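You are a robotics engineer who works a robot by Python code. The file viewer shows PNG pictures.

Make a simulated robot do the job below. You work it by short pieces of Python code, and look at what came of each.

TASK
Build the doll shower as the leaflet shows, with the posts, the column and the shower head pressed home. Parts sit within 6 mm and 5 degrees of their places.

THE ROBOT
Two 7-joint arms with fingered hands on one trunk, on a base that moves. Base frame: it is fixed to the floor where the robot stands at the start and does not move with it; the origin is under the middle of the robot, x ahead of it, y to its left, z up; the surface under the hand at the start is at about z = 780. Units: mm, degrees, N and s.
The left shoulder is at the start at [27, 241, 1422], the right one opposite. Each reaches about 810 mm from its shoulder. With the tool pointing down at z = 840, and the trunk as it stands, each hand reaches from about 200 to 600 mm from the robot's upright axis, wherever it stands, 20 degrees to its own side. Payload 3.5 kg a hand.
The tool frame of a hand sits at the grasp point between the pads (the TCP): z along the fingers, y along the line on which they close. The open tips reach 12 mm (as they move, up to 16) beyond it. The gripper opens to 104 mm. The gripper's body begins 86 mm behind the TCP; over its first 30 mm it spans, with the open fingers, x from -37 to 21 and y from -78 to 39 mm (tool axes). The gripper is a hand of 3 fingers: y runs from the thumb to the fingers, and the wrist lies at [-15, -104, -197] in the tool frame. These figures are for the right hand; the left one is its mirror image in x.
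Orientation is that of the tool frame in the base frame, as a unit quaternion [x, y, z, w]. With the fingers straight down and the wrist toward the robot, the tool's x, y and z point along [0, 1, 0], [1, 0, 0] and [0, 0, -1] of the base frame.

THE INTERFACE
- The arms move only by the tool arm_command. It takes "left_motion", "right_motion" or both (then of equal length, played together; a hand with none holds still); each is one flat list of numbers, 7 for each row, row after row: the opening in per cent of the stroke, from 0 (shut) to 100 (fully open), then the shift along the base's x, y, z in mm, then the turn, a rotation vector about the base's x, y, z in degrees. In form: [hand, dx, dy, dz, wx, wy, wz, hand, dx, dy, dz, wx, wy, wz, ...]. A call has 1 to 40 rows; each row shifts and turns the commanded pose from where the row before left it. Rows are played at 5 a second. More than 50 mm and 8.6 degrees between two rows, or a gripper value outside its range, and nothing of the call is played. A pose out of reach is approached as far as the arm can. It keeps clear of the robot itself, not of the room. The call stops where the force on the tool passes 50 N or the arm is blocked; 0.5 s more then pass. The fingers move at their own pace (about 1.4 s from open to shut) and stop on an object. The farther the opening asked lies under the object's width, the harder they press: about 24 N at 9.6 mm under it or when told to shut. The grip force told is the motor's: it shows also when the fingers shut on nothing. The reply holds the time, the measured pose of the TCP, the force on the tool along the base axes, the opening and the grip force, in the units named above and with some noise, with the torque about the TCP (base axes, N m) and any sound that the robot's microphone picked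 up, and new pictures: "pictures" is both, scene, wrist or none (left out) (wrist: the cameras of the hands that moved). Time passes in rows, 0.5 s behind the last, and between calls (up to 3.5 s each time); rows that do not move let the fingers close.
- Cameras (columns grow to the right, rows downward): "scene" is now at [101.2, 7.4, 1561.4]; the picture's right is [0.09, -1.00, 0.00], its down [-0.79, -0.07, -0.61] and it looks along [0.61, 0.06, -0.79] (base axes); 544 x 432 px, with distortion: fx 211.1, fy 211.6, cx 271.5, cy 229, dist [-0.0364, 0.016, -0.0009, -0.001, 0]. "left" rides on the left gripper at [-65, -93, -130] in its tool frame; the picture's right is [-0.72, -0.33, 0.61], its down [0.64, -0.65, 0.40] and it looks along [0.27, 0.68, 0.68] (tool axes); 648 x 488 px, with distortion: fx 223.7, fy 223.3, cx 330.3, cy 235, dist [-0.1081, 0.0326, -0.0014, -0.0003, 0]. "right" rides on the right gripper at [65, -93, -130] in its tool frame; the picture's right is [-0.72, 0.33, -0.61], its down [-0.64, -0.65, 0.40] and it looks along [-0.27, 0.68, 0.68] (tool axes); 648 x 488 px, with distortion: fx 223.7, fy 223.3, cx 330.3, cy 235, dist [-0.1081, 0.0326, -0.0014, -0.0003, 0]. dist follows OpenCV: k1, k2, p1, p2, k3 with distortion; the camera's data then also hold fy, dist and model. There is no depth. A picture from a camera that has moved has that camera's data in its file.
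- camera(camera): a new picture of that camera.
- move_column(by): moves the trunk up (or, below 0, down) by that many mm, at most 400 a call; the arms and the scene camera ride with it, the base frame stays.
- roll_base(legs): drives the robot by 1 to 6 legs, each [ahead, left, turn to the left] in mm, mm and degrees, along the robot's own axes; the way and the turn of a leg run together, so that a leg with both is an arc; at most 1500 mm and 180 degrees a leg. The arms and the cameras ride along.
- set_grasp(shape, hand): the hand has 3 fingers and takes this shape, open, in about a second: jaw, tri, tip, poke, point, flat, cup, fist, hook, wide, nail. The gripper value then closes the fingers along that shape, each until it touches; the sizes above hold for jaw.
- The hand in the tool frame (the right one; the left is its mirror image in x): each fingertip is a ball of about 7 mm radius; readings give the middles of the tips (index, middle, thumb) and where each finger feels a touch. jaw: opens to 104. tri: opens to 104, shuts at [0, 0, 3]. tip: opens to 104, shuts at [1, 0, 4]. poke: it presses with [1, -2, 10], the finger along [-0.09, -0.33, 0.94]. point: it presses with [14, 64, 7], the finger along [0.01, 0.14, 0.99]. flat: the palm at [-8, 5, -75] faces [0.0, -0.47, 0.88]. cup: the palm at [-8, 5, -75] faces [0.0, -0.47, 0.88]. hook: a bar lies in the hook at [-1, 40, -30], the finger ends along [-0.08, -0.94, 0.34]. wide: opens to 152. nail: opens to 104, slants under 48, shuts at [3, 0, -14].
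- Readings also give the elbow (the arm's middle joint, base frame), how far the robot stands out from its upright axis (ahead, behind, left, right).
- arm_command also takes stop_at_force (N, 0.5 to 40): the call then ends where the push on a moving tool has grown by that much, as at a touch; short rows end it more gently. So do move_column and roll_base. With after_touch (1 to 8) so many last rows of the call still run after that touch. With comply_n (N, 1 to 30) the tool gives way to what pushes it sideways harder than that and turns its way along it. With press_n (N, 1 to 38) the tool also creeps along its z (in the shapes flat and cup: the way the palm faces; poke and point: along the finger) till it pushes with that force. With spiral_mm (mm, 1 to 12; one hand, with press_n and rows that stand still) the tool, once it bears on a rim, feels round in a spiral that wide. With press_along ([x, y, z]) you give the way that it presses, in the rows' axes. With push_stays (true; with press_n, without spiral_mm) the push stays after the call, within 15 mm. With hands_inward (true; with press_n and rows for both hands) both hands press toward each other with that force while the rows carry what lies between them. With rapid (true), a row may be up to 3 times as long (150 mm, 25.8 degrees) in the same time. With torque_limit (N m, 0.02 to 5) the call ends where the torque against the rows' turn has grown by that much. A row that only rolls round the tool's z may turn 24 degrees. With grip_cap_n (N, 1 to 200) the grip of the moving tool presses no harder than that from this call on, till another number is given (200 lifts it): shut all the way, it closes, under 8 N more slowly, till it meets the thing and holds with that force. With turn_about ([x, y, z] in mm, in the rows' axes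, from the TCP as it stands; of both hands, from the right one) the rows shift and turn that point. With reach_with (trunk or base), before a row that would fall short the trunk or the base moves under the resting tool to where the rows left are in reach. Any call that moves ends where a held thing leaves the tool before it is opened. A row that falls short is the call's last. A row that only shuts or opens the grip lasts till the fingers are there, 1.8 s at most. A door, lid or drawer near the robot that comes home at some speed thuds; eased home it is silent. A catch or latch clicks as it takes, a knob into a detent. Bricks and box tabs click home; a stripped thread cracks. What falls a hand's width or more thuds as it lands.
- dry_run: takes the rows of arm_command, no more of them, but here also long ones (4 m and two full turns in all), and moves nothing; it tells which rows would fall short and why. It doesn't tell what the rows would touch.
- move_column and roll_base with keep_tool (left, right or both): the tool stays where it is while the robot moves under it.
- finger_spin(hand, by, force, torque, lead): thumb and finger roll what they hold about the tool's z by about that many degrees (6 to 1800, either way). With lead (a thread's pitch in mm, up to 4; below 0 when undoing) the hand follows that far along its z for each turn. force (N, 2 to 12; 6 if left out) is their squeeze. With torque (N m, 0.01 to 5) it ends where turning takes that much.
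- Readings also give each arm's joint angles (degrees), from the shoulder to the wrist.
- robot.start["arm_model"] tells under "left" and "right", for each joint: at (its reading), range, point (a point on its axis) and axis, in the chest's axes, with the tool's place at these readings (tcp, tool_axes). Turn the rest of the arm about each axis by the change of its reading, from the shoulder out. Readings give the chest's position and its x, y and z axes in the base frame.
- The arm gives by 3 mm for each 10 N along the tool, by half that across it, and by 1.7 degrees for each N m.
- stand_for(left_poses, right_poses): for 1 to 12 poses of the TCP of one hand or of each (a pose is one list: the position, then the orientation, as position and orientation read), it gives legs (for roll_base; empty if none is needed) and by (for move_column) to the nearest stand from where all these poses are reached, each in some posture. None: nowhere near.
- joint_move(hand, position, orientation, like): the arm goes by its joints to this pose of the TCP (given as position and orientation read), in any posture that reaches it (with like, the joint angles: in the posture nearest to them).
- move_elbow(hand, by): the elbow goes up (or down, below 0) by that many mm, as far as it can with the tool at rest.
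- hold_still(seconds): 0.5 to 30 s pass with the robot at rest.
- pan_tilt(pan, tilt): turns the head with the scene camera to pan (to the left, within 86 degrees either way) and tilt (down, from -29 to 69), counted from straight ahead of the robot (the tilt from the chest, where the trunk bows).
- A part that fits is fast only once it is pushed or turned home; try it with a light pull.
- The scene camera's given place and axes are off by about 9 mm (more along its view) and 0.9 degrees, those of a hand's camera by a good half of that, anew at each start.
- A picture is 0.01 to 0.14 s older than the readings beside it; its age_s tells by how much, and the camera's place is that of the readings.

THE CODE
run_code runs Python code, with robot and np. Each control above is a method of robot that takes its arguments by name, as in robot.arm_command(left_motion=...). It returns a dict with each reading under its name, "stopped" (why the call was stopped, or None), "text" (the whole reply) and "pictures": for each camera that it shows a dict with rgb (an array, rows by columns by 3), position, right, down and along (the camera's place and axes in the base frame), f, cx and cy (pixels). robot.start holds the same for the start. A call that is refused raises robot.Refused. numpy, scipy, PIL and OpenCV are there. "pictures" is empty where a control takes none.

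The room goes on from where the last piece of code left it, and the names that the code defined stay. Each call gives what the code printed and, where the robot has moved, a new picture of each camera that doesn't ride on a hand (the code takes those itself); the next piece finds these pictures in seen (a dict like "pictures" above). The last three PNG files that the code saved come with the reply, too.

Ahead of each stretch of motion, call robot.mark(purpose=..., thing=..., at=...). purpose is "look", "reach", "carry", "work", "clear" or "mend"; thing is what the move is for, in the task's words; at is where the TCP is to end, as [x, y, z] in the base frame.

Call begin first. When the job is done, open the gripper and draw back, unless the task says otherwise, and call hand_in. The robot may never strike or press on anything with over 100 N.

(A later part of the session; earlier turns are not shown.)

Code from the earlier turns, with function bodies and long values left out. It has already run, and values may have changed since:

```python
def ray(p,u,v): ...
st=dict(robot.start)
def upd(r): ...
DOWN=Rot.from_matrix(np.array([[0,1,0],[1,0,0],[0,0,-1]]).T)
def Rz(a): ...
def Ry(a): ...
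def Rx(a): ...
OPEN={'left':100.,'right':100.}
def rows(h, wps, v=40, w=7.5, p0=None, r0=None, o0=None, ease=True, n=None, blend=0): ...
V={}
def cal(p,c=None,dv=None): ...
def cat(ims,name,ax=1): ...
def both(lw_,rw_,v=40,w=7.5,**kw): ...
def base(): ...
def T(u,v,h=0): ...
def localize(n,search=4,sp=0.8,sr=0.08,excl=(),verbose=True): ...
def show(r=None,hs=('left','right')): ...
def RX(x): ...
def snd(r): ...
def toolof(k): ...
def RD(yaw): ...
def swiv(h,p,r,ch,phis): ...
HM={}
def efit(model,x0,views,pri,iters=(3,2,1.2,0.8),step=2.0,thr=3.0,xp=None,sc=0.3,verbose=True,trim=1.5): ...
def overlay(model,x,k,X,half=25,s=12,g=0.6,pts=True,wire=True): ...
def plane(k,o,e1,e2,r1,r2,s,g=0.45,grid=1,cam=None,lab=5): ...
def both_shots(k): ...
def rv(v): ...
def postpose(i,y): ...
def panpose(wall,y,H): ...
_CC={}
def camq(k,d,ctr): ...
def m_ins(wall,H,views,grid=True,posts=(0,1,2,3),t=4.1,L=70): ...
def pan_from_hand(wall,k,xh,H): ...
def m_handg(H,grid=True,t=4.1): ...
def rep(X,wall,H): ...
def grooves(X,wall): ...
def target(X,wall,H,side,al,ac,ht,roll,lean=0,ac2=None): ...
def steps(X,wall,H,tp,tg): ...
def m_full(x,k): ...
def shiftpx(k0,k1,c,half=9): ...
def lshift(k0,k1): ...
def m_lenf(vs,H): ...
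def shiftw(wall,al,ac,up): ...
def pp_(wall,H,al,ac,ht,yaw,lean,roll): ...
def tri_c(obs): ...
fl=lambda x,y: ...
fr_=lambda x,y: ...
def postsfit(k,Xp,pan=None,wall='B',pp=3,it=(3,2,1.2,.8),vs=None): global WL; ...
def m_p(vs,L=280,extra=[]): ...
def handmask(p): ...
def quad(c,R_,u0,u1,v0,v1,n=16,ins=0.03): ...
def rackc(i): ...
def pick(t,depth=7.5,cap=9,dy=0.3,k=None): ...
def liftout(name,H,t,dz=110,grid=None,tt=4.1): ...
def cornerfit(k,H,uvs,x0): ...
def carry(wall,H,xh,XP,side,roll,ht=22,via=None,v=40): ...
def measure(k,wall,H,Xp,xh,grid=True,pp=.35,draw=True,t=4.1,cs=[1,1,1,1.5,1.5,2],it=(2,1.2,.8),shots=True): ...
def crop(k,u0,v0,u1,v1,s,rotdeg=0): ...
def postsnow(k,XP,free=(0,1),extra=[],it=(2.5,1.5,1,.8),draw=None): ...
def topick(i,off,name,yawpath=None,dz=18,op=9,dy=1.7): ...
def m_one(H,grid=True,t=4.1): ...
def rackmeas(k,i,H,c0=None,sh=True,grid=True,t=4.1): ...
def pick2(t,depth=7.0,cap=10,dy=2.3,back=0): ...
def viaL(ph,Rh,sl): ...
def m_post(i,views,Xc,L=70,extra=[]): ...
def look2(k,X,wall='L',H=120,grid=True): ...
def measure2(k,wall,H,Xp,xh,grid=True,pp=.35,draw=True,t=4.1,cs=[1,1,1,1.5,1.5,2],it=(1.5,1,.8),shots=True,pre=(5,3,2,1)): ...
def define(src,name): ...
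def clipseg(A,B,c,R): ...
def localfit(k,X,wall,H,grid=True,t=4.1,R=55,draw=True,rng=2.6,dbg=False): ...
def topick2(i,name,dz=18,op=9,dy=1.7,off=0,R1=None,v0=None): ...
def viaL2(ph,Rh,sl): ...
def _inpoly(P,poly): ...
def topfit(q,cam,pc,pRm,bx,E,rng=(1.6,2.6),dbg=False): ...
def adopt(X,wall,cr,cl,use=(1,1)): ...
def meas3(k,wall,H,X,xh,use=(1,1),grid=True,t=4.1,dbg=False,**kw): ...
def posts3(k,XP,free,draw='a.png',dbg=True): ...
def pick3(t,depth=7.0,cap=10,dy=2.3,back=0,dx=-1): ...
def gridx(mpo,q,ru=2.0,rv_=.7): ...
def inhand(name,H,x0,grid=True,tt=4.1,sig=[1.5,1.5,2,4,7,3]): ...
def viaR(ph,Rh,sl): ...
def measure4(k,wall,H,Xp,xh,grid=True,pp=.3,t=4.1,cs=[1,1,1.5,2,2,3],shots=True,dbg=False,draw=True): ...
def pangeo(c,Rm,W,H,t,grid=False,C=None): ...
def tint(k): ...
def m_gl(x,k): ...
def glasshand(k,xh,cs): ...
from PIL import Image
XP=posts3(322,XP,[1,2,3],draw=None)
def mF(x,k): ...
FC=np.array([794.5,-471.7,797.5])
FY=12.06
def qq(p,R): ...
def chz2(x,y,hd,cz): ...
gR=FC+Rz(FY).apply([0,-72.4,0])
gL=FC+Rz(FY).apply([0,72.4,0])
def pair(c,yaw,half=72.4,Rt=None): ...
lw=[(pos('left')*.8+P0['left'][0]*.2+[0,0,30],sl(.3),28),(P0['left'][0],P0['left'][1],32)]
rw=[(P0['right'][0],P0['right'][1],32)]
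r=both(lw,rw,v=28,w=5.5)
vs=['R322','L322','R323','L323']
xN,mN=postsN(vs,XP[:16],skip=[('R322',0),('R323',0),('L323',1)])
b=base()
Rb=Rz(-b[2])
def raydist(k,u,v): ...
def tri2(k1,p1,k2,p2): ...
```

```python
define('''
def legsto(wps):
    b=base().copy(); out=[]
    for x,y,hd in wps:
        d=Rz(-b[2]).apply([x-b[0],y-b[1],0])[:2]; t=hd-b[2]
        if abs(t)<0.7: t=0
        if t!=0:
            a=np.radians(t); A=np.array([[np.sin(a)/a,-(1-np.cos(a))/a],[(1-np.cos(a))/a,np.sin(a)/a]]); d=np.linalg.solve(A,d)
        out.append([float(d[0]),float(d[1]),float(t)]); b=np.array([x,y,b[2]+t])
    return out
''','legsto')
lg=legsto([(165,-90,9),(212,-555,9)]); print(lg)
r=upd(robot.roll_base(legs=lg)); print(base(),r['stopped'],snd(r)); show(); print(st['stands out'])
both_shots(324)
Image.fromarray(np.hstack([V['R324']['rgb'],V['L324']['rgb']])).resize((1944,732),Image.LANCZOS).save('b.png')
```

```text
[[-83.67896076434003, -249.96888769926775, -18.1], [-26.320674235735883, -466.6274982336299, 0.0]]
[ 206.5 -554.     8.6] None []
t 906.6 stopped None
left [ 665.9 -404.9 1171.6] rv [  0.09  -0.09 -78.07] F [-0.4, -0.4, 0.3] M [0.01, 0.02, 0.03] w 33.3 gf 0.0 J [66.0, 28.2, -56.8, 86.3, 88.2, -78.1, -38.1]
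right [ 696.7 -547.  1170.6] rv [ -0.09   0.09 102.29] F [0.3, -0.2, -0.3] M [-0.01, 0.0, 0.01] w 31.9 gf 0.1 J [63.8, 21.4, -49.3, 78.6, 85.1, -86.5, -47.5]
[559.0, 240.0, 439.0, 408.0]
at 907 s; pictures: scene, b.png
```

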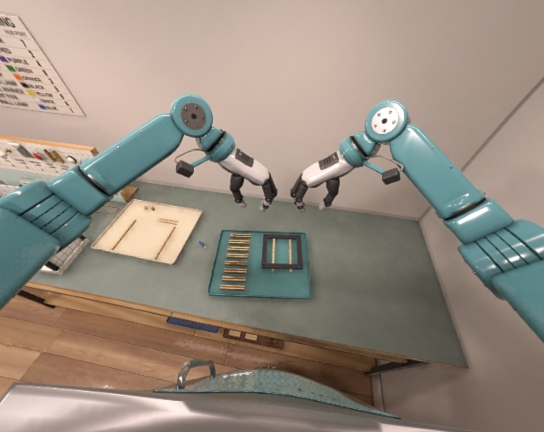

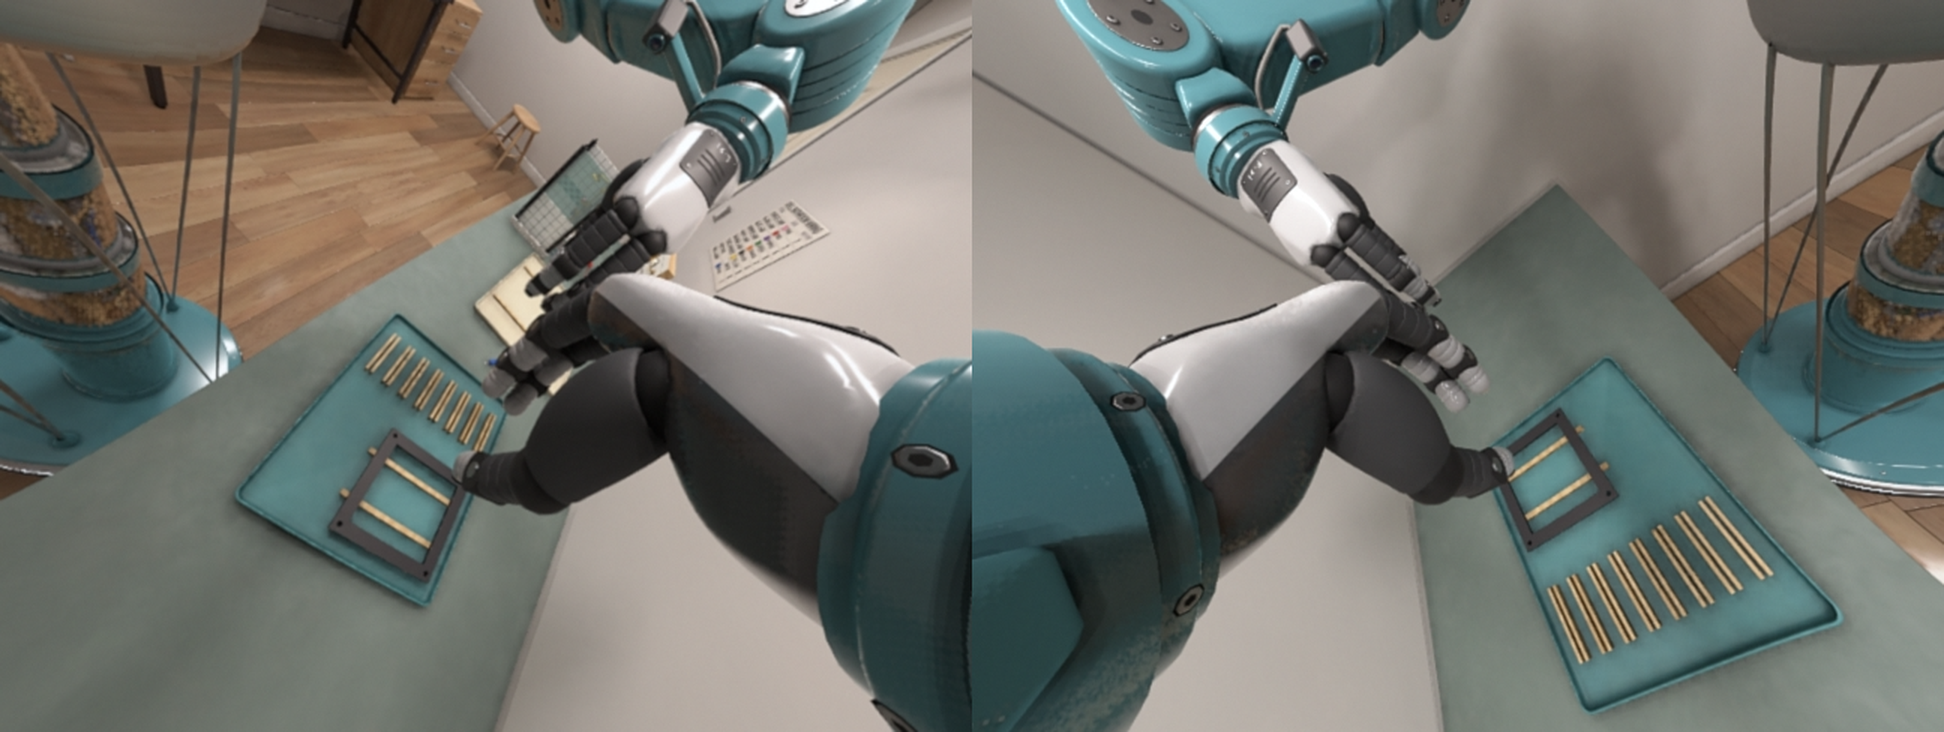

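```python
b=base()
for cz in (1150,1130,1110):
    ch=chz2(*b,cz); o=[]
    for h,g,y in (('right',gR,FY+90),('left',gL,FY-90)):
        s=swiv(h,g,RD(y),ch,(60,)); o.append(None if s is None else (np.round(s[0][0]).astype(int).tolist(),int(s[0][2][2])))
    print(cz,o)
r=upd(robot.move_column(by=-280)); print(r['stopped'],snd(r)); show(); print(st['chest position'],st['chest axes'][0],st['stands out'],st['left_elbow'],st['right_elbow'])
both_shots(325)
Image.fromarray(np.hstack([V['R325']['rgb'],V['L325']['rgb']])).resize((1944,732),Image.LANCZOS).save('b.png')
```

```text
1150 [([75, 11, -60, 40, 92, -74, -76], 1031), ([71, 15, -60, 52, 87, -69, -62], 1016)]
1130 [([76, 14, -60, 47, 91, -76, -71], 1012), ([73, 17, -59, 58, 87, -71, -58], 999)]
1110 [([77, 16, -59, 53, 91, -77, -67], 995), ([75, 18, -59, 62, 86, -73, -55], 983)]
None []
t 910.7 stopped None
left [ 666.4 -404.9  892.3] rv [  0.09  -0.26 -77.95] F [0.0, -0.8, -0.5] M [0.02, 0.0, -0.02] w 33.3 gf 0.1 J [63.9, 29.7, -44.8, 105.1, 79.8, -85.8, -28.0]
right [ 696.7 -546.3  890.5] rv [ -0.28   0.09 102.29] F [-0.4, 0.5, 0.3] M [0.0, -0.01, -0.02] w 31.9 gf 0.2 J [63.3, 23.8, -40.9, 98.8, 79.3, -92.1, -36.9]
[277.9, -541.8, 1123.4] [0.9677, 0.1503, -0.2024] [558.0, 240.0, 447.0, 419.0] [467.3, -134.3, 971.8] [584.4, -842.5, 963.4]
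at 911 s; pictures: scene, b.png
```

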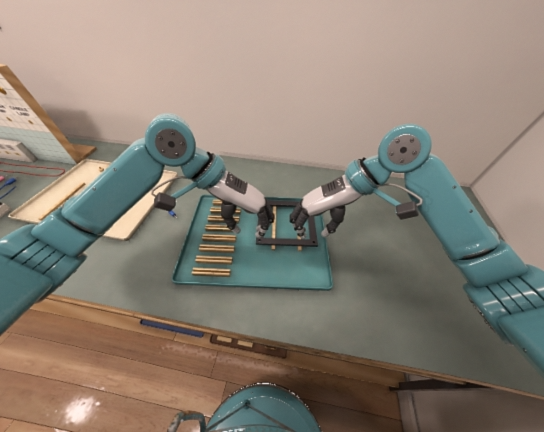

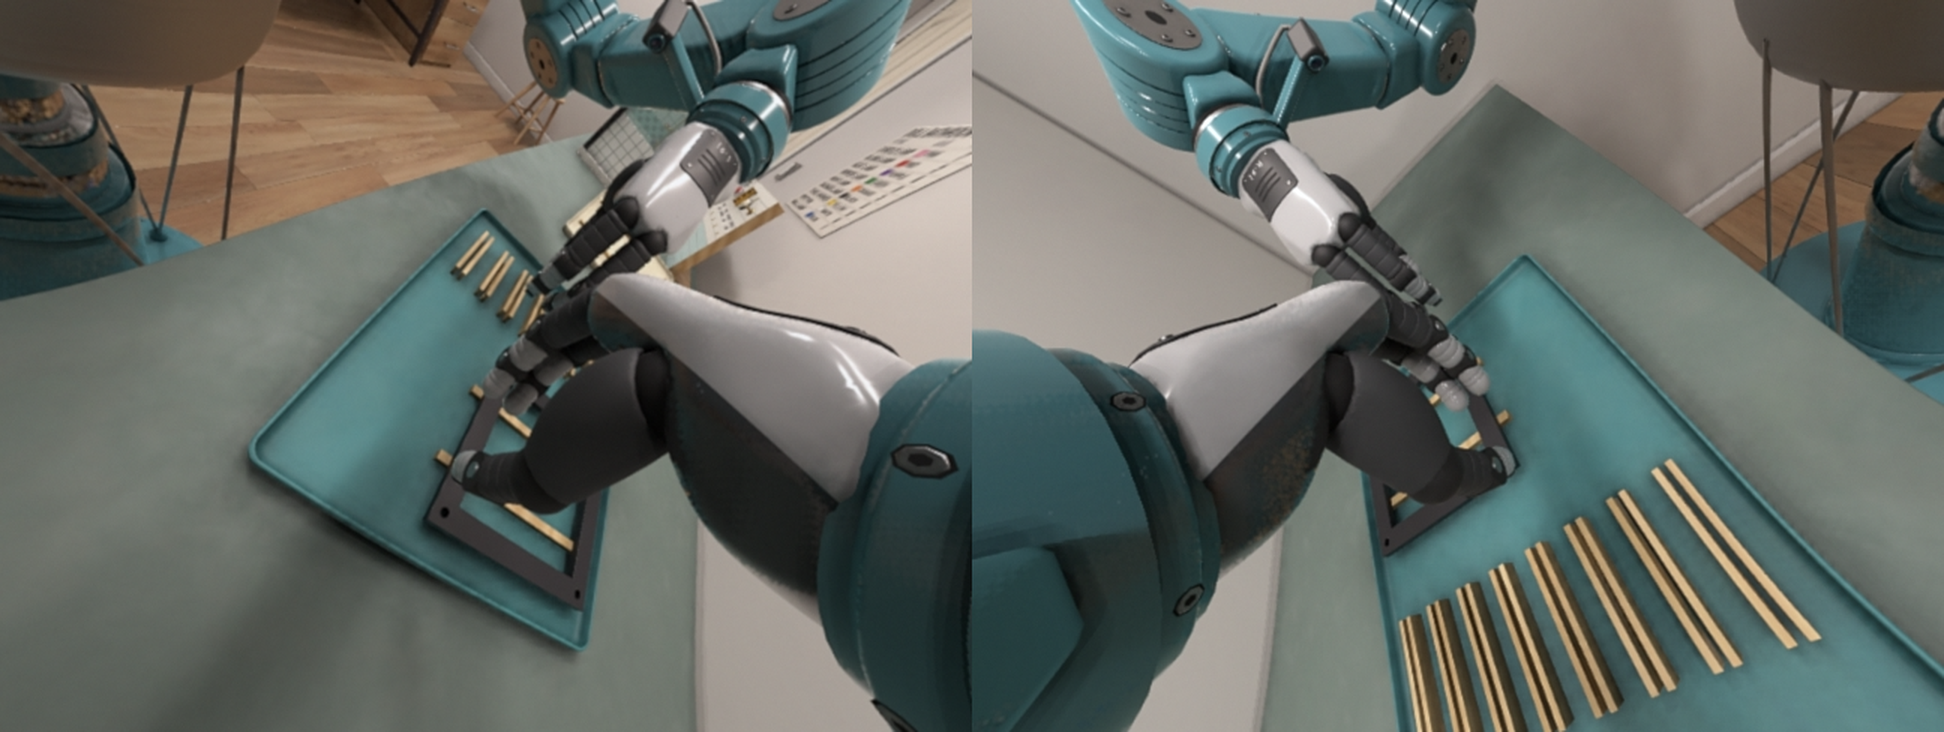

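```python
print([k for k in HM][:20])
define('''
def framefit(vs,x0,pri=[3,3,2,2,.3,.3,.3],cp=[.7,.7,.5,.08,.08,.1],it=(3,2,1.2,.8),draw='a.png',half=130):
    for q in vs: _CC.pop(q,None)
    def m(x,k):
        j=vs.index(k); cam=camq(k,x[7+6*j:13+6*j],np.array(x0[:3]))
        A,B,pol,bx=framegeo(x[:3],rv(np.array([0,0,x[3]])),x[4],x[5],x[6]); return cam,A,B,pol,bx
    x=efit(m,np.r_[x0[:7],np.zeros(6*len(vs))],vs,np.r_[pri,np.tile(cp,len(vs))],iters=it,step=3)
    print(np.round(x[:7],2),np.round(efit.sd[:7],2)); print(np.round(x[7:].reshape(-1,6),2).tolist())
    if draw:
        ims=[cv2.resize(overlay(m,x,k,x[:3],half,700/2/half,.6),(700,700)) for k in vs]
        cat([np.hstack(ims[i:i+2]) for i in range(0,len(ims),2)],draw,0)
    return x,m
''','framefit')
vs=['R324','L324','R325','L325']
xF2,mF2=framefit(vs,np.r_[FC,12.06,81.8,62.8,7],half=110)
RF=rv(np.array([0,0,xF2[3]]))
ims=[plane(k,xF2[:3]-[0,0,8],-RF[:,1],RF[:,0],r1,(-60,60),5,g=.7,grid=5,lab=20,cam=mF2(xF2,k)[0]) for k,r1 in [('R324',(40,140)),('R325',(40,140)),('L324',(-160,-60)),('L325',(-160,-60))]]
cat(ims,'b.png',1)
```

```text
['right', 'left', 'R4', 'R5', 'R6']
  R324 n165 mad0.16 L324 n145 mad0.14 R325 n140 mad0.11 L325 n89 mad0.09
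[ 794.41 -472.46  798.56   12.07   81.99   63.09    6.97] [0.46 0.36 0.58 0.08 0.13 0.11 0.2 ]
[[1.73, 0.34, 0.42, 0.01, -0.01, 0.0], [-1.39, 1.14, -0.98, 0.01, 0.02, -0.0], [-0.32, -0.52, 0.36, 0.02, -0.03, -0.02], [-0.01, -0.92, 0.14, 0.0, 0.0, 0.02]]
at 911 s; pictures: a.png, b.png
```

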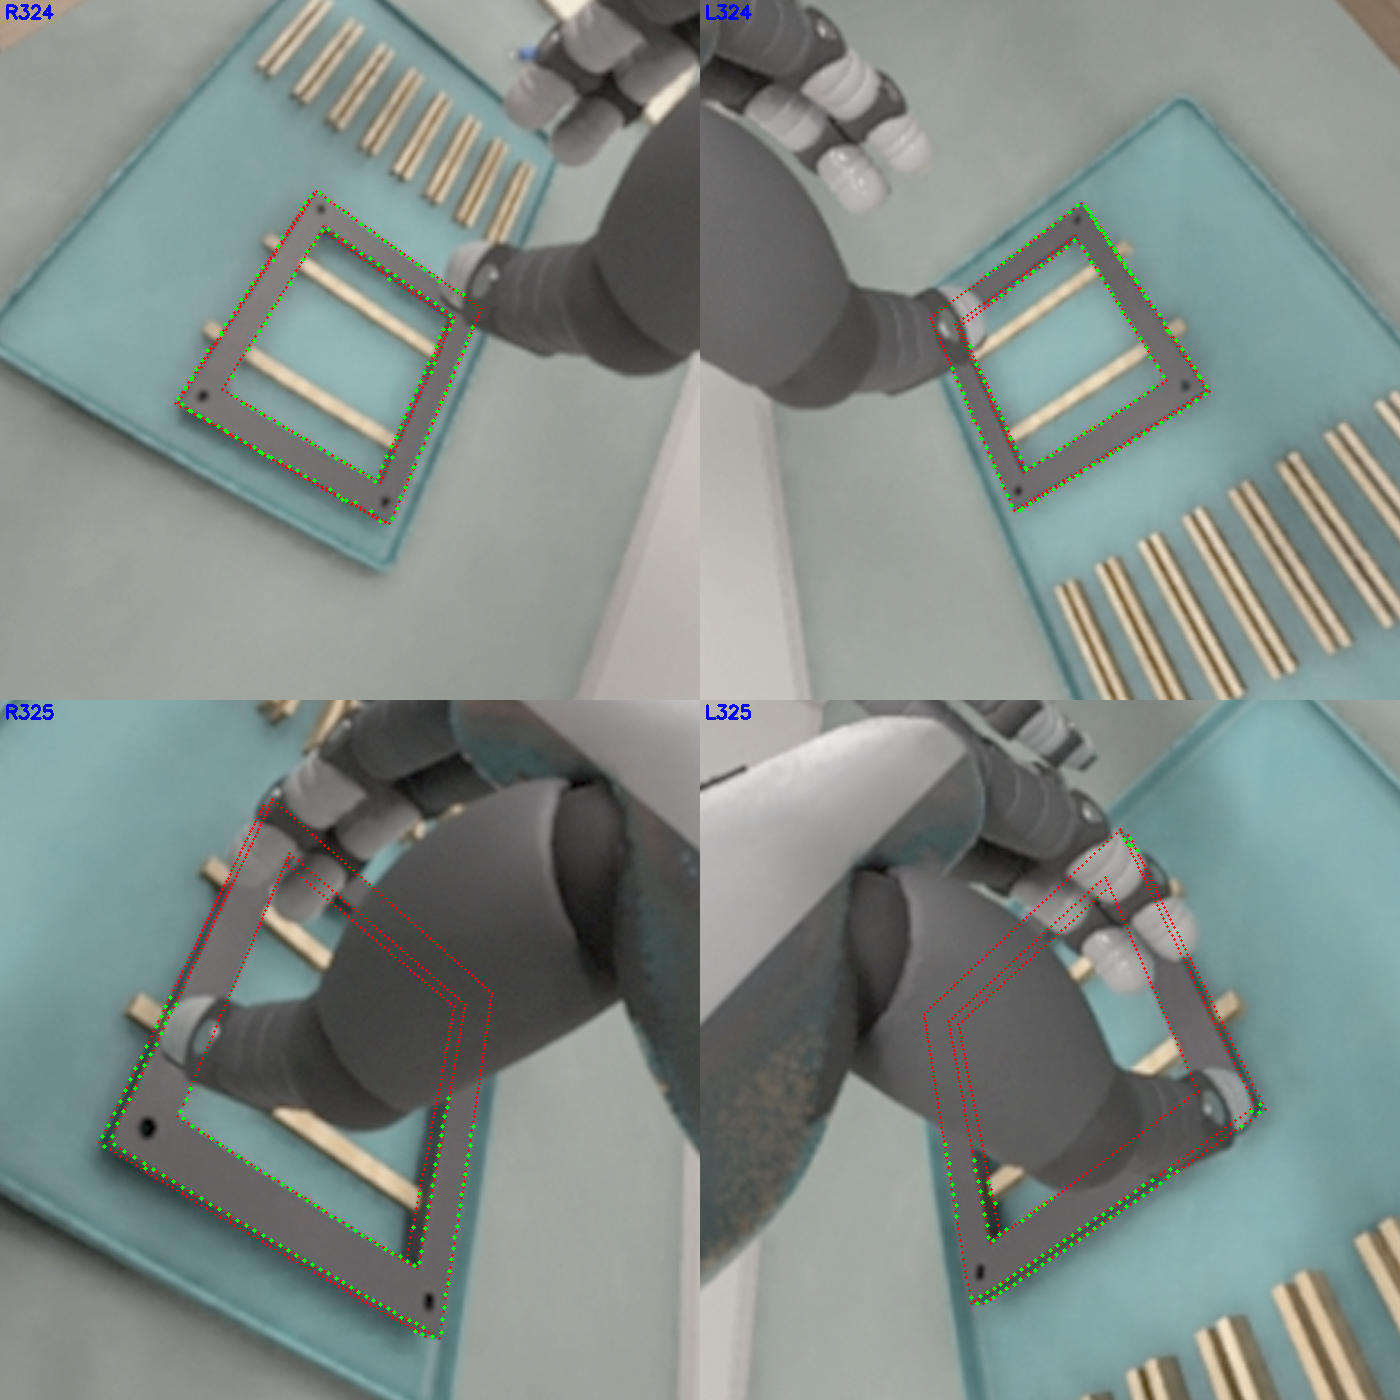

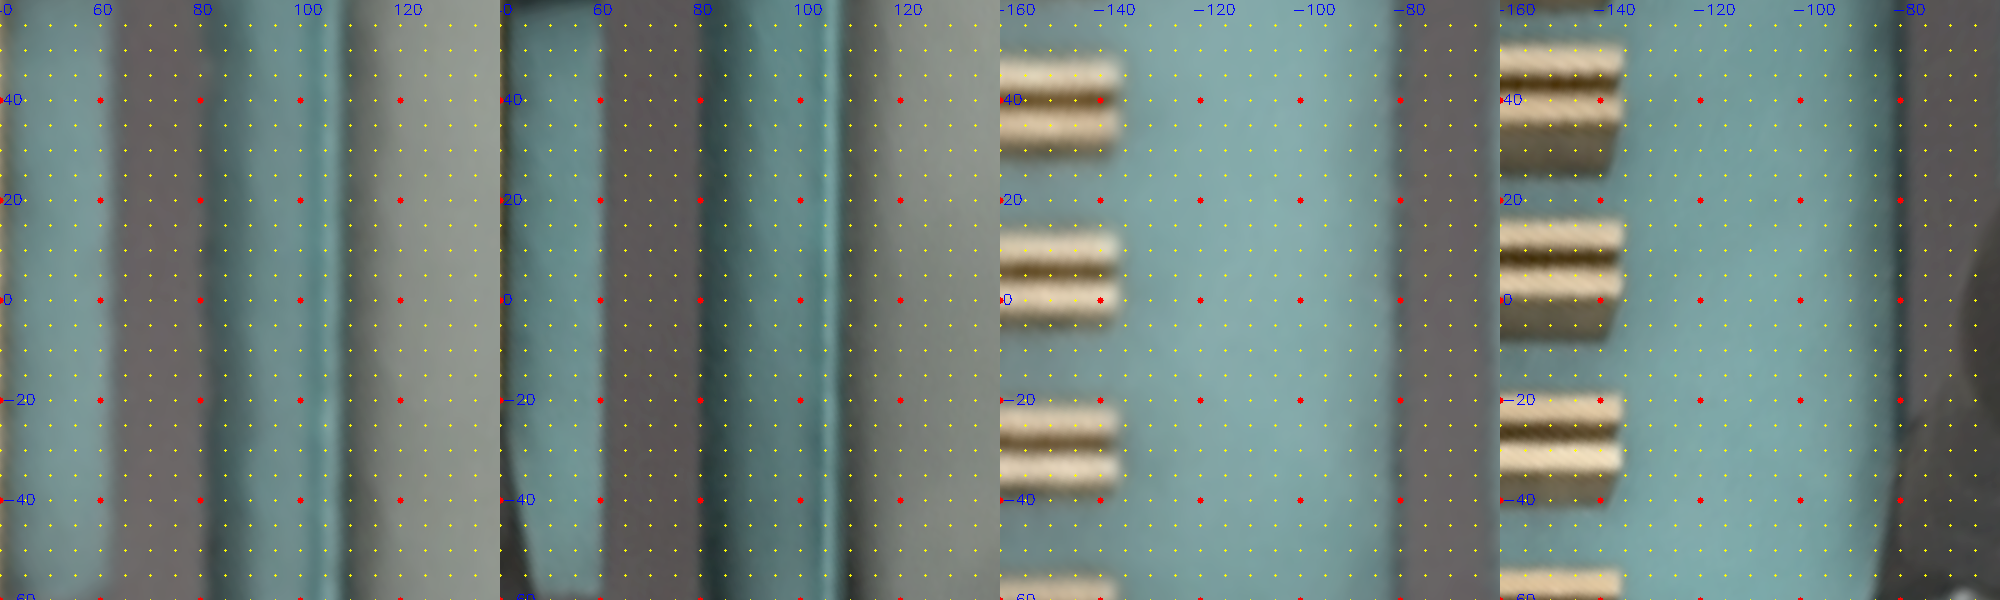

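```python
FC=np.array([794.4,-472.3,798.5]); FY=12.07
P1=pair(FC+[0,0,18],FY,72.5)
wl={h:[(P1[h][0]+Rz(FY).apply([-18,0,0])+[0,0,26],P1[h][1],28),(P1[h][0],P1[h][1],28,18)] for h in P1}
n=max(len(rows(h,wl[h],32,6)) for h in wl)//7
print(robot.dry_run(left_motion=rows('left',wl['left'],32,6,n=n),right_motion=rows('right',wl['right'],32,6,n=n))['text'][:400])
robot.mark(purpose='reach',thing='top frame',at=list(map(float,pair(FC,FY,72.5)['right'][0])))
r=both(wl['left'],wl['right'],v=32,w=6); print(r['stopped'],snd(r))
both_shots(326)
define('''
def frameown(q,x0,pri=[3,3,3,1.5,1,1],it=(3,2,1.2,.8),t=7.0,a=82,b=63):
    """frame pose in one hand camera: x = middle of the top face, yaw, roll(x), pitch(y)"""
    _CC.pop(q,None); cam=dict(cal(q))
    def m(x,k):
        A,B,pol,bx=framegeo(x[:3],(Rz(x[3])*Rx(x[4])*Ry(x[5])).as_matrix(),a,b,t); return cam,A,B,pol,bx
    x=efit(m,x0,[q],pri,iters=it,step=3); return x,m
''','frameown')
ims=[]; XO={}
for h,q in (('right','R326'),('left','L326')):
    x,m=frameown(q,np.r_[FC,FY,0,0],[3,3,3,1.5,.15,.15]); XO[h]=x; tp,tr=toolof(q); Rf=Rz(x[3])*Rx(x[4])*Ry(x[5])
    print(h,np.round(x,2),np.round(efit.sd,2),'tcp in frame',np.round(Rf.inv().apply(tp-x[:3]),2),np.round((Rf.inv()*tr*DOWN.inv()).as_euler('ZXY',degrees=True),2))
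    ims.append(overlay(m,x,q,(324,290),(200,170),2.4,.6))
cat(ims,'a.png')
```

```text
every row is in reach
left fingertips at the last pose, as now bent (base frame): [[775.0, -427.0, 814.0], [793.0, -424.0, 814.0], [774.0, -378.0, 815.0]]
right fingertips at the last pose, as now bent (base frame): [[800.0, -521.0, 812.0], [816.0, -517.0, 812.0], [816.0, -566.0, 813.0]]
t 912.5 stopped None
left [ 778.8 -402.2  817.2] rv [ -0.18   0.   -78.18] F [0.3, 0.2, -0.7] M [0.04, -0.01, 0.01] w 30.1 gf 0.0 J [69.9, 15.0, -48.0, 63.6, 77.6, -79.1, -54.3]
right [ 809.  -543.7  816.5] rv [  0.19   0.19 102.06] F [0.3, -0.4, -0.1] M [0.03, -0.01, -0.01] w 29.6 gf 0.0 J [71.1, 12.8, -43.1, 55.3, 77.0, -85.1, -66.3]
None []
  R326 n219 mad0.07
right [ 795.51 -471.76  798.21   12.13   -0.03   -0.02] [0.07 0.16 0.17 0.06 0.07 0.11] tcp in frame [ -1.05 -72.47  17.03] [90.04  0.12 -0.08]
  L326 n228 mad0.09
left [ 794.53 -473.26  799.09   12.07   -0.03   -0.14] [0.06 0.2  0.26 0.06 0.1  0.11] tcp in frame [-1.45 72.33 18.01] [-90.25  -0.34  -0.02]
at 912 s; pictures: scene, a.png
```

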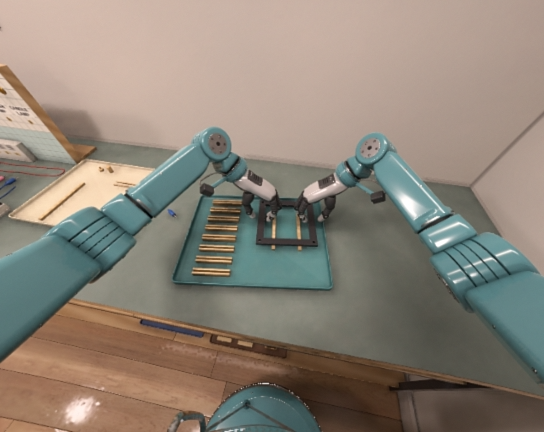

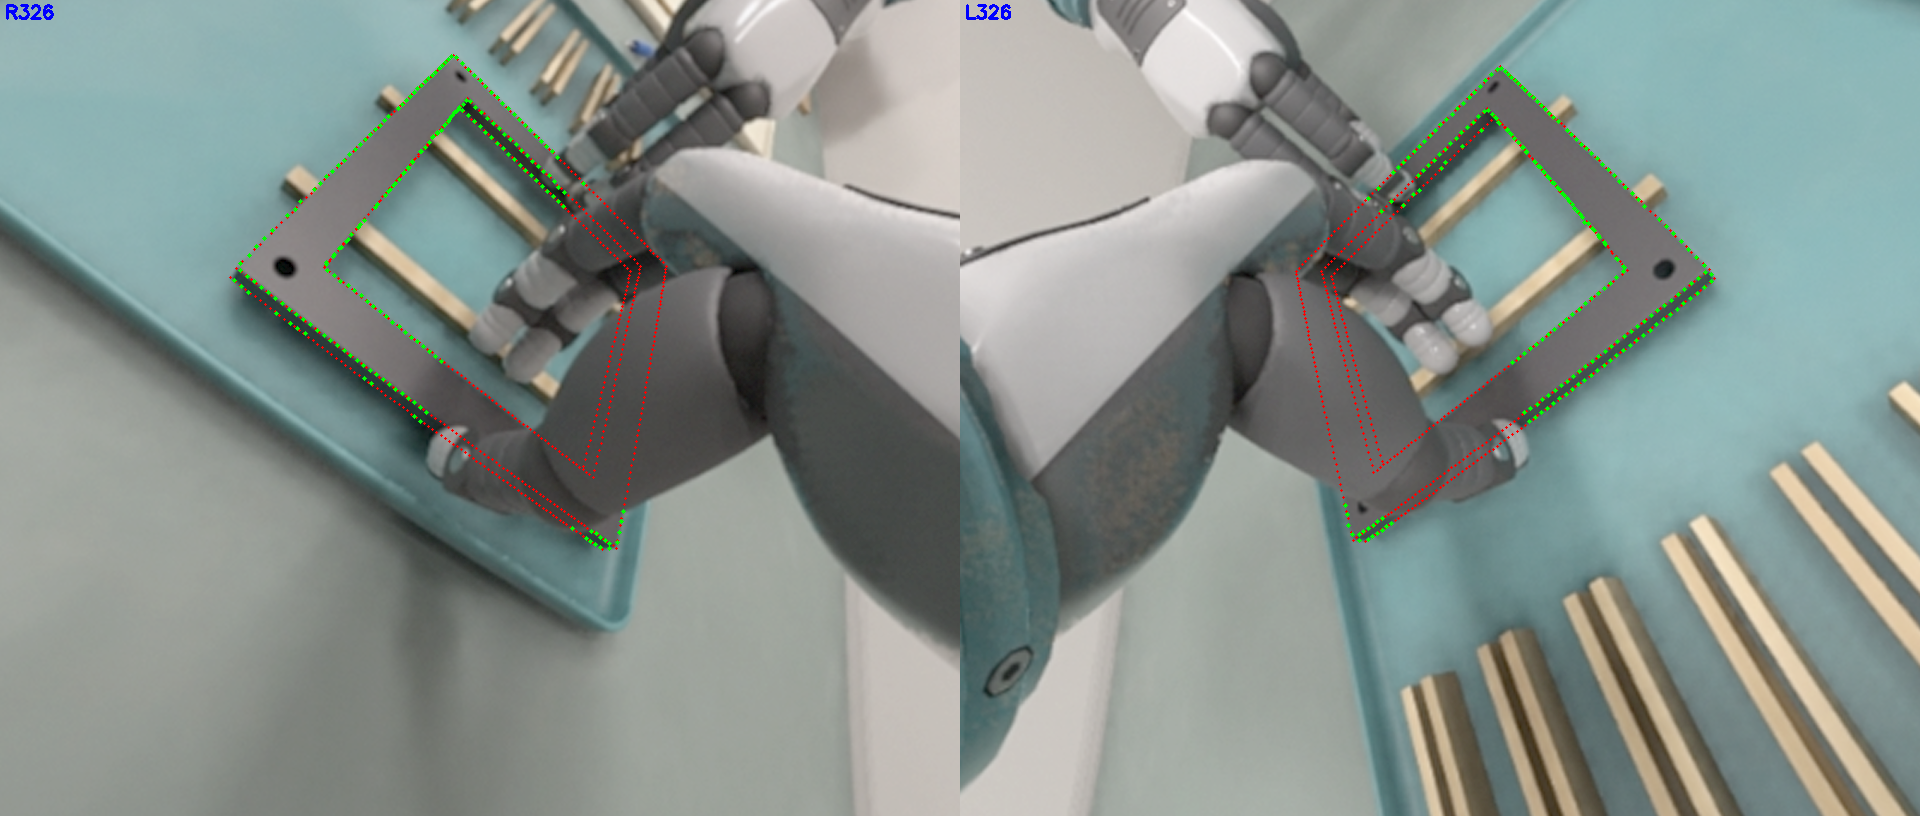

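```python
define('''
def rel2(sl_,sr_,**kw):
    m={}
    for h,S in (('left',sl_),('right',sr_)):
        m[h]=[]
        for s in S:
            s=list(map(float,s)); m[h]+=[float(OPEN[h])]+s+[0.]*(6-len(s))
    r=upd(robot.arm_command(left_motion=m['left'],right_motion=m['right'],**kw)); show(); return r
''','rel2')
dR=Rz(FY).apply([0.2,0.7,-17.6]); dL=Rz(FY).apply([1.3,-0.6,-18.6])
fr=[.35,.35,.2,.1]
r=rel2([dL*f for f in fr],[dR*f for f in fr],stop_at_force=3); print(r['stopped'],snd(r))
both_shots(327); ims=[]
for h,q in (('right','R327'),('left','L327')):
    x,m=frameown(q,XO[h],[3,3,3,1.5,.15,.15]); XO[h]=x; tp,tr=toolof(q); Rf=Rz(x[3])*Rx(x[4])*Ry(x[5])
    print(h,np.round(x,2),np.round(efit.sd,2),'tcp in frame',np.round(Rf.inv().apply(tp-x[:3]),2),np.round((Rf.inv()*tr*DOWN.inv()).as_euler('ZXY',degrees=True),2))
    ims.append(overlay(m,x,q,(324,290),(130,110),3.6,.6,pts=False))
cat(ims,'a.png')
```

```text
t 913.7 stopped None
left [ 780.4 -404.   800. ] rv [ -0.26   0.09 -78.07] F [-0.1, 0.6, 0.3] M [0.03, -0.01, 0.02] w 30.1 gf 0.1 J [68.8, 14.1, -48.3, 61.1, 77.0, -77.4, -56.5]
right [ 808.9 -542.3  798.7] rv [  0.19   0.19 102.06] F [0.4, 0.0, 0.7] M [-0.04, 0.0, -0.02] w 29.6 gf 0.0 J [70.2, 11.9, -43.3, 52.7, 76.5, -83.5, -68.6]
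None []
  R327 n238 mad0.08
right [ 793.64 -472.07  797.92   12.07   -0.01    0.  ] [0.06 0.15 0.16 0.06 0.07 0.09] tcp in frame [  0.1  -71.49  -0.63] [90.05  0.18 -0.08]
  L327 n240 mad0.11
left [ 794.81 -473.4   797.68   12.13   -0.02   -0.22] [0.06 0.2  0.24 0.06 0.09 0.1 ] tcp in frame [-0.38 71.05 -0.67] [-90.29  -0.44   0.01]
at 914 s; pictures: scene, a.png
```

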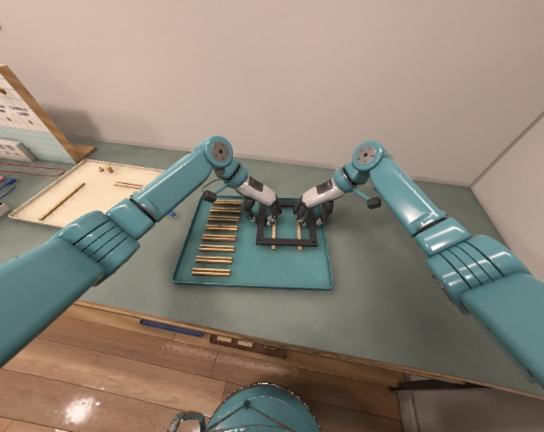

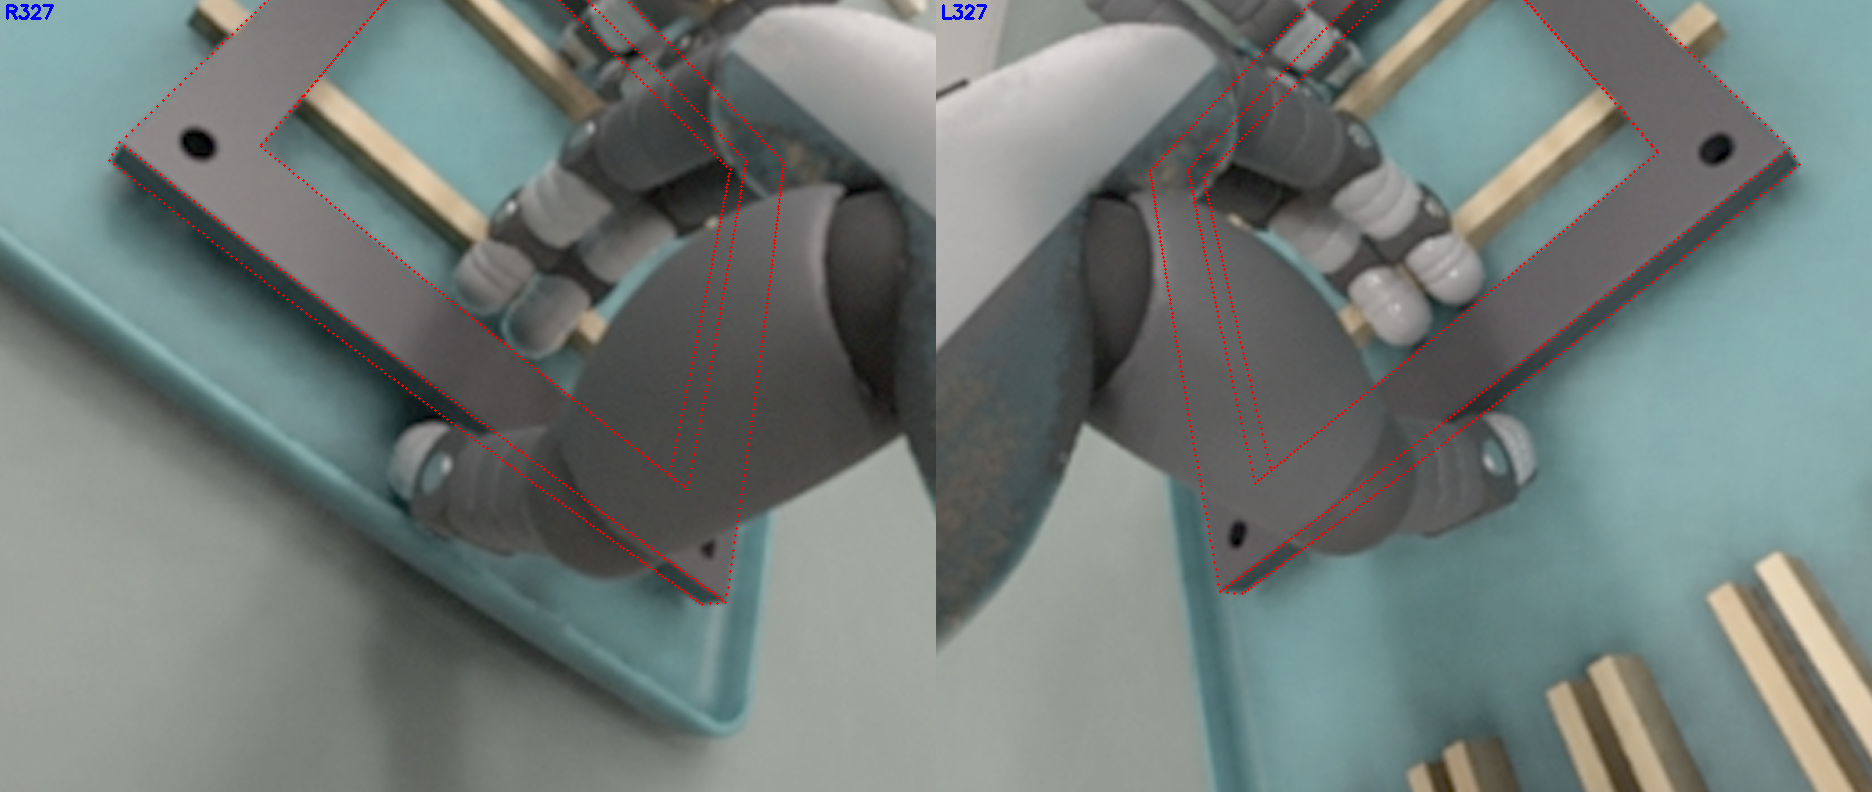

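```python
m_=[]
for o in (23,19,14,0,0,0): m_+=[o,0,0,0,0,0,0]
r=upd(robot.arm_command(left_motion=m_,right_motion=m_,grip_cap_n=10)); OPEN['left']=OPEN['right']=0.; show(); print(snd(r))
define('''
def ownfit(k,pri=[3,3,3,1.5,1,1],draw='a.png',pred=None,it=(3,2,1.2,.8)):
    ims=[]
    for h,q in (('right','R%d'%k),('left','L%d'%k)):
        tp,tr=toolof(q); x0=XO[h]
        if h in INH:
            t_,R_=INH[h]; x0=np.r_[tp+tr.apply(t_),(tr*R_).as_euler('ZXY',degrees=True)]
        x,m=frameown(q,x0,pri,it=it); XO[h]=x; Rf=Rz(x[3])*Rx(x[4])*Ry(x[5]); INH[h]=(tr.inv().apply(x[:3]-tp),tr.inv()*Rf)
        print(h,np.round(x,2),'tcp in frame',np.round(Rf.inv().apply(tp-x[:3]),2),np.round((Rf.inv()*tr*DOWN.inv()).as_euler('XYZ',degrees=True),2))
        ims.append(overlay(m,x,q,(324,290),(200,170),2.4,.6,pts=True))
    if draw: cat(ims,draw)
''','ownfit')
INH={}
both_shots(328); ownfit(328)
```

```text
t 916.3 stopped None
left [ 781.7 -402.5  797.3] rv [ -0.18   0.18 -78.07] F [-0.1, 3.4, 0.1] M [0.02, 0.04, 0.02] w 16.9 gf 10.2 J [68.8, 14.2, -48.3, 61.0, 77.0, -77.4, -56.7]
right [ 810.9 -542.1  797.4] rv [  0.09   0.28 101.93] F [0.4, -2.4, -0.7] M [0.02, 0.03, 0.01] w 20.2 gf 9.7 J [70.2, 11.9, -43.3, 52.7, 76.5, -83.5, -68.6]
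  touch left [[-8.1, 9.2, 4.1], [9.3, 8.5, 2.8], [0.0, -10.6, 3.7]] tips [[-7.8, 13.8, 3.4], [9.1, 14.5, 3.2], [0.1, -15.0, 3.4]]
  touch right [[5.5, 10.1, 2.8], [-10.9, 10.0, 3.7], [-0.5, -9.0, 2.4]] tips [[5.4, 15.3, 2.9], [-11.4, 15.0, 2.3], [0.4, -14.6, 2.1]]
[]
  R328 n230 mad0.10
right [ 794.53 -470.51  798.5    11.94   -0.07    0.05] tcp in frame [  0.01 -72.73  -1.08] [ 0.16  0.15 89.99]
  L328 n231 mad0.08
left [ 794.95 -472.3   798.7    12.22   -0.21   -0.44] tcp in frame [ 0.15 72.4  -1.3 ] [  0.3    0.63 -90.26]
at 916 s; pictures: scene, a.png
```

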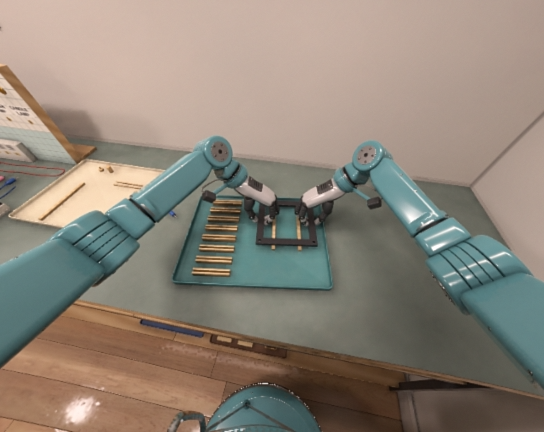

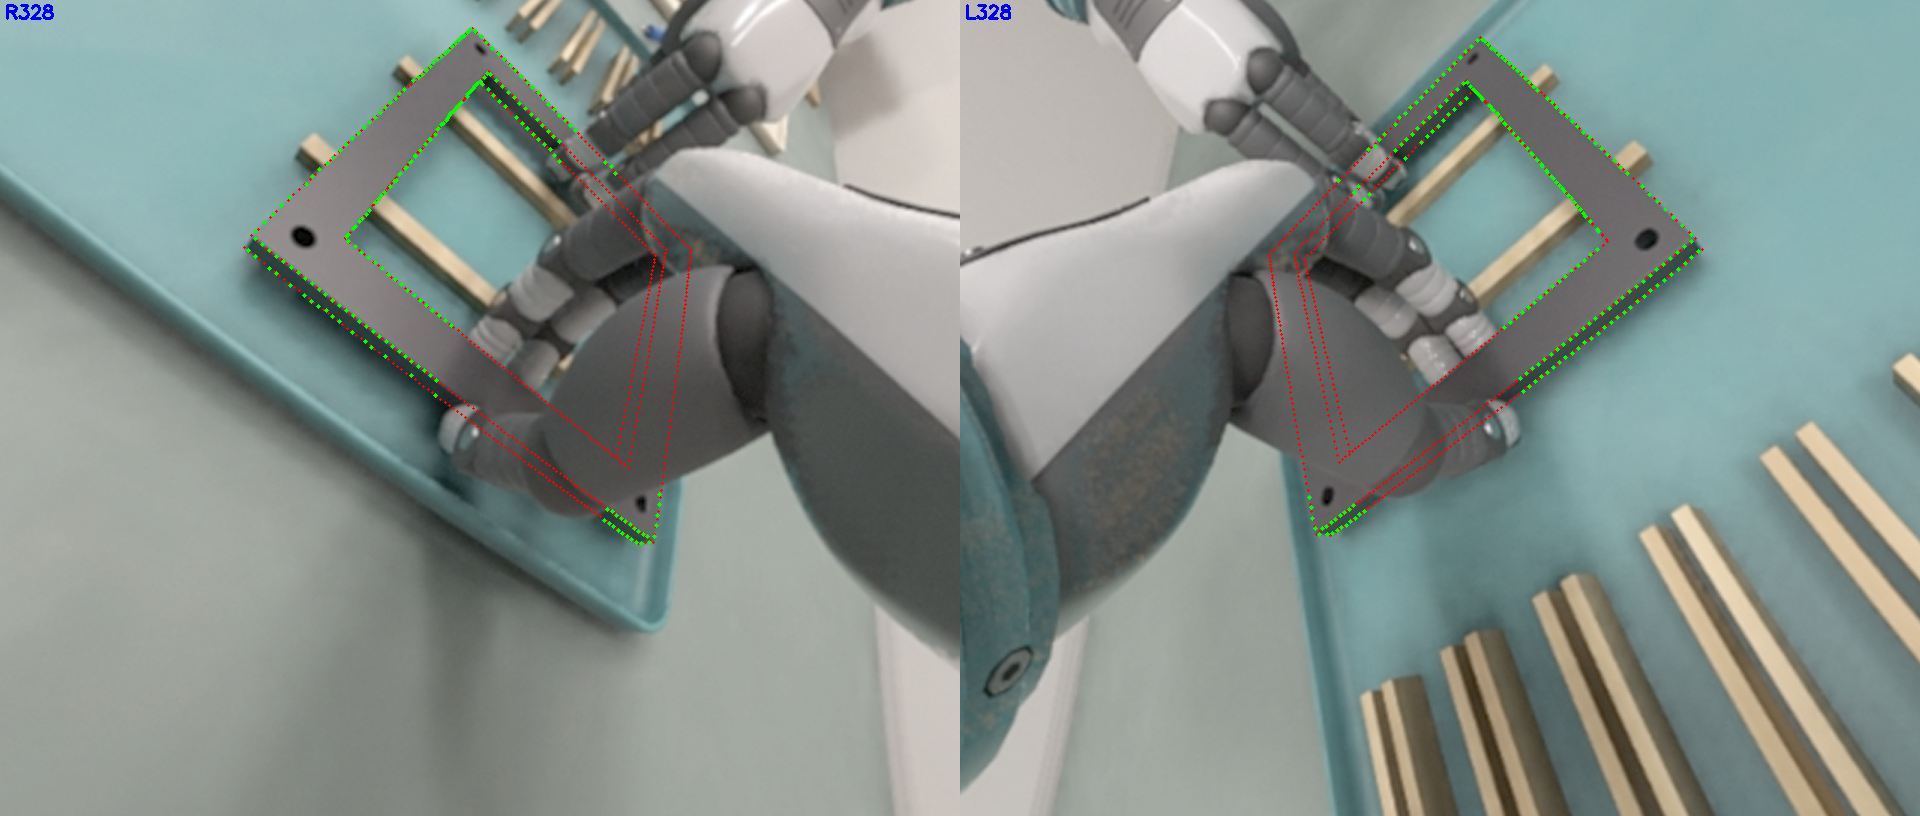

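```python
robot.mark(purpose='carry',thing='top frame',at=list(map(float,T(0,-72.5,290))))
e=Rz(FY).apply([0,.45,0]); up=lambda z:np.array([0,0,z*1.])
r=rel2([e+up(2),e+up(5),up(9),up(9)],[-e+up(2),-e+up(5),up(9),up(9)]); print(r['stopped'],snd(r))
both_shots(329); ownfit(329)
```

```text
t 917.6 stopped None
left [ 780.5 -400.6  823.2] rv [ -0.18   0.   -78.07] F [-0.3, 0.8, -0.7] M [0.0, 0.0, 0.01] w 16.5 gf 10.3 J [70.4, 14.9, -47.6, 63.5, 77.4, -79.8, -54.1]
right [ 810.3 -543.6  822. ] rv [  0.09   0.09 102.06] F [-0.1, -0.9, -0.5] M [-0.02, -0.05, -0.01] w 20.1 gf 10.6 J [71.6, 12.7, -42.7, 55.7, 76.9, -85.8, -65.7]
  touch left [[-8.4, 9.1, 4.2], [8.7, 8.7, 2.8], [0.3, -10.6, 3.6]] tips [[-7.8, 13.8, 3.4], [8.7, 15.7, 3.2], [0.1, -15.0, 3.4]]
  touch right [[5.5, 9.9, 2.7], [-10.8, 9.8, 2.6], [0.1, -8.7, 2.7]] tips [[5.4, 15.3, 2.9], [-11.4, 15.0, 2.3], [0.4, -14.6, 2.1]]
None []
  R329 n238 mad0.12
right [ 795.53 -470.88  823.74   12.1    -0.14   -1.55] tcp in frame [ -0.03 -72.97  -1.25] [ 0.3   1.61 90.  ]
  L329 n235 mad0.11
left [ 795.72 -471.81  823.32   12.06   -0.17   -1.84] tcp in frame [ 0.21 72.84 -1.22] [  0.22   2.06 -90.12]
at 918 s; pictures: scene, a.png
```

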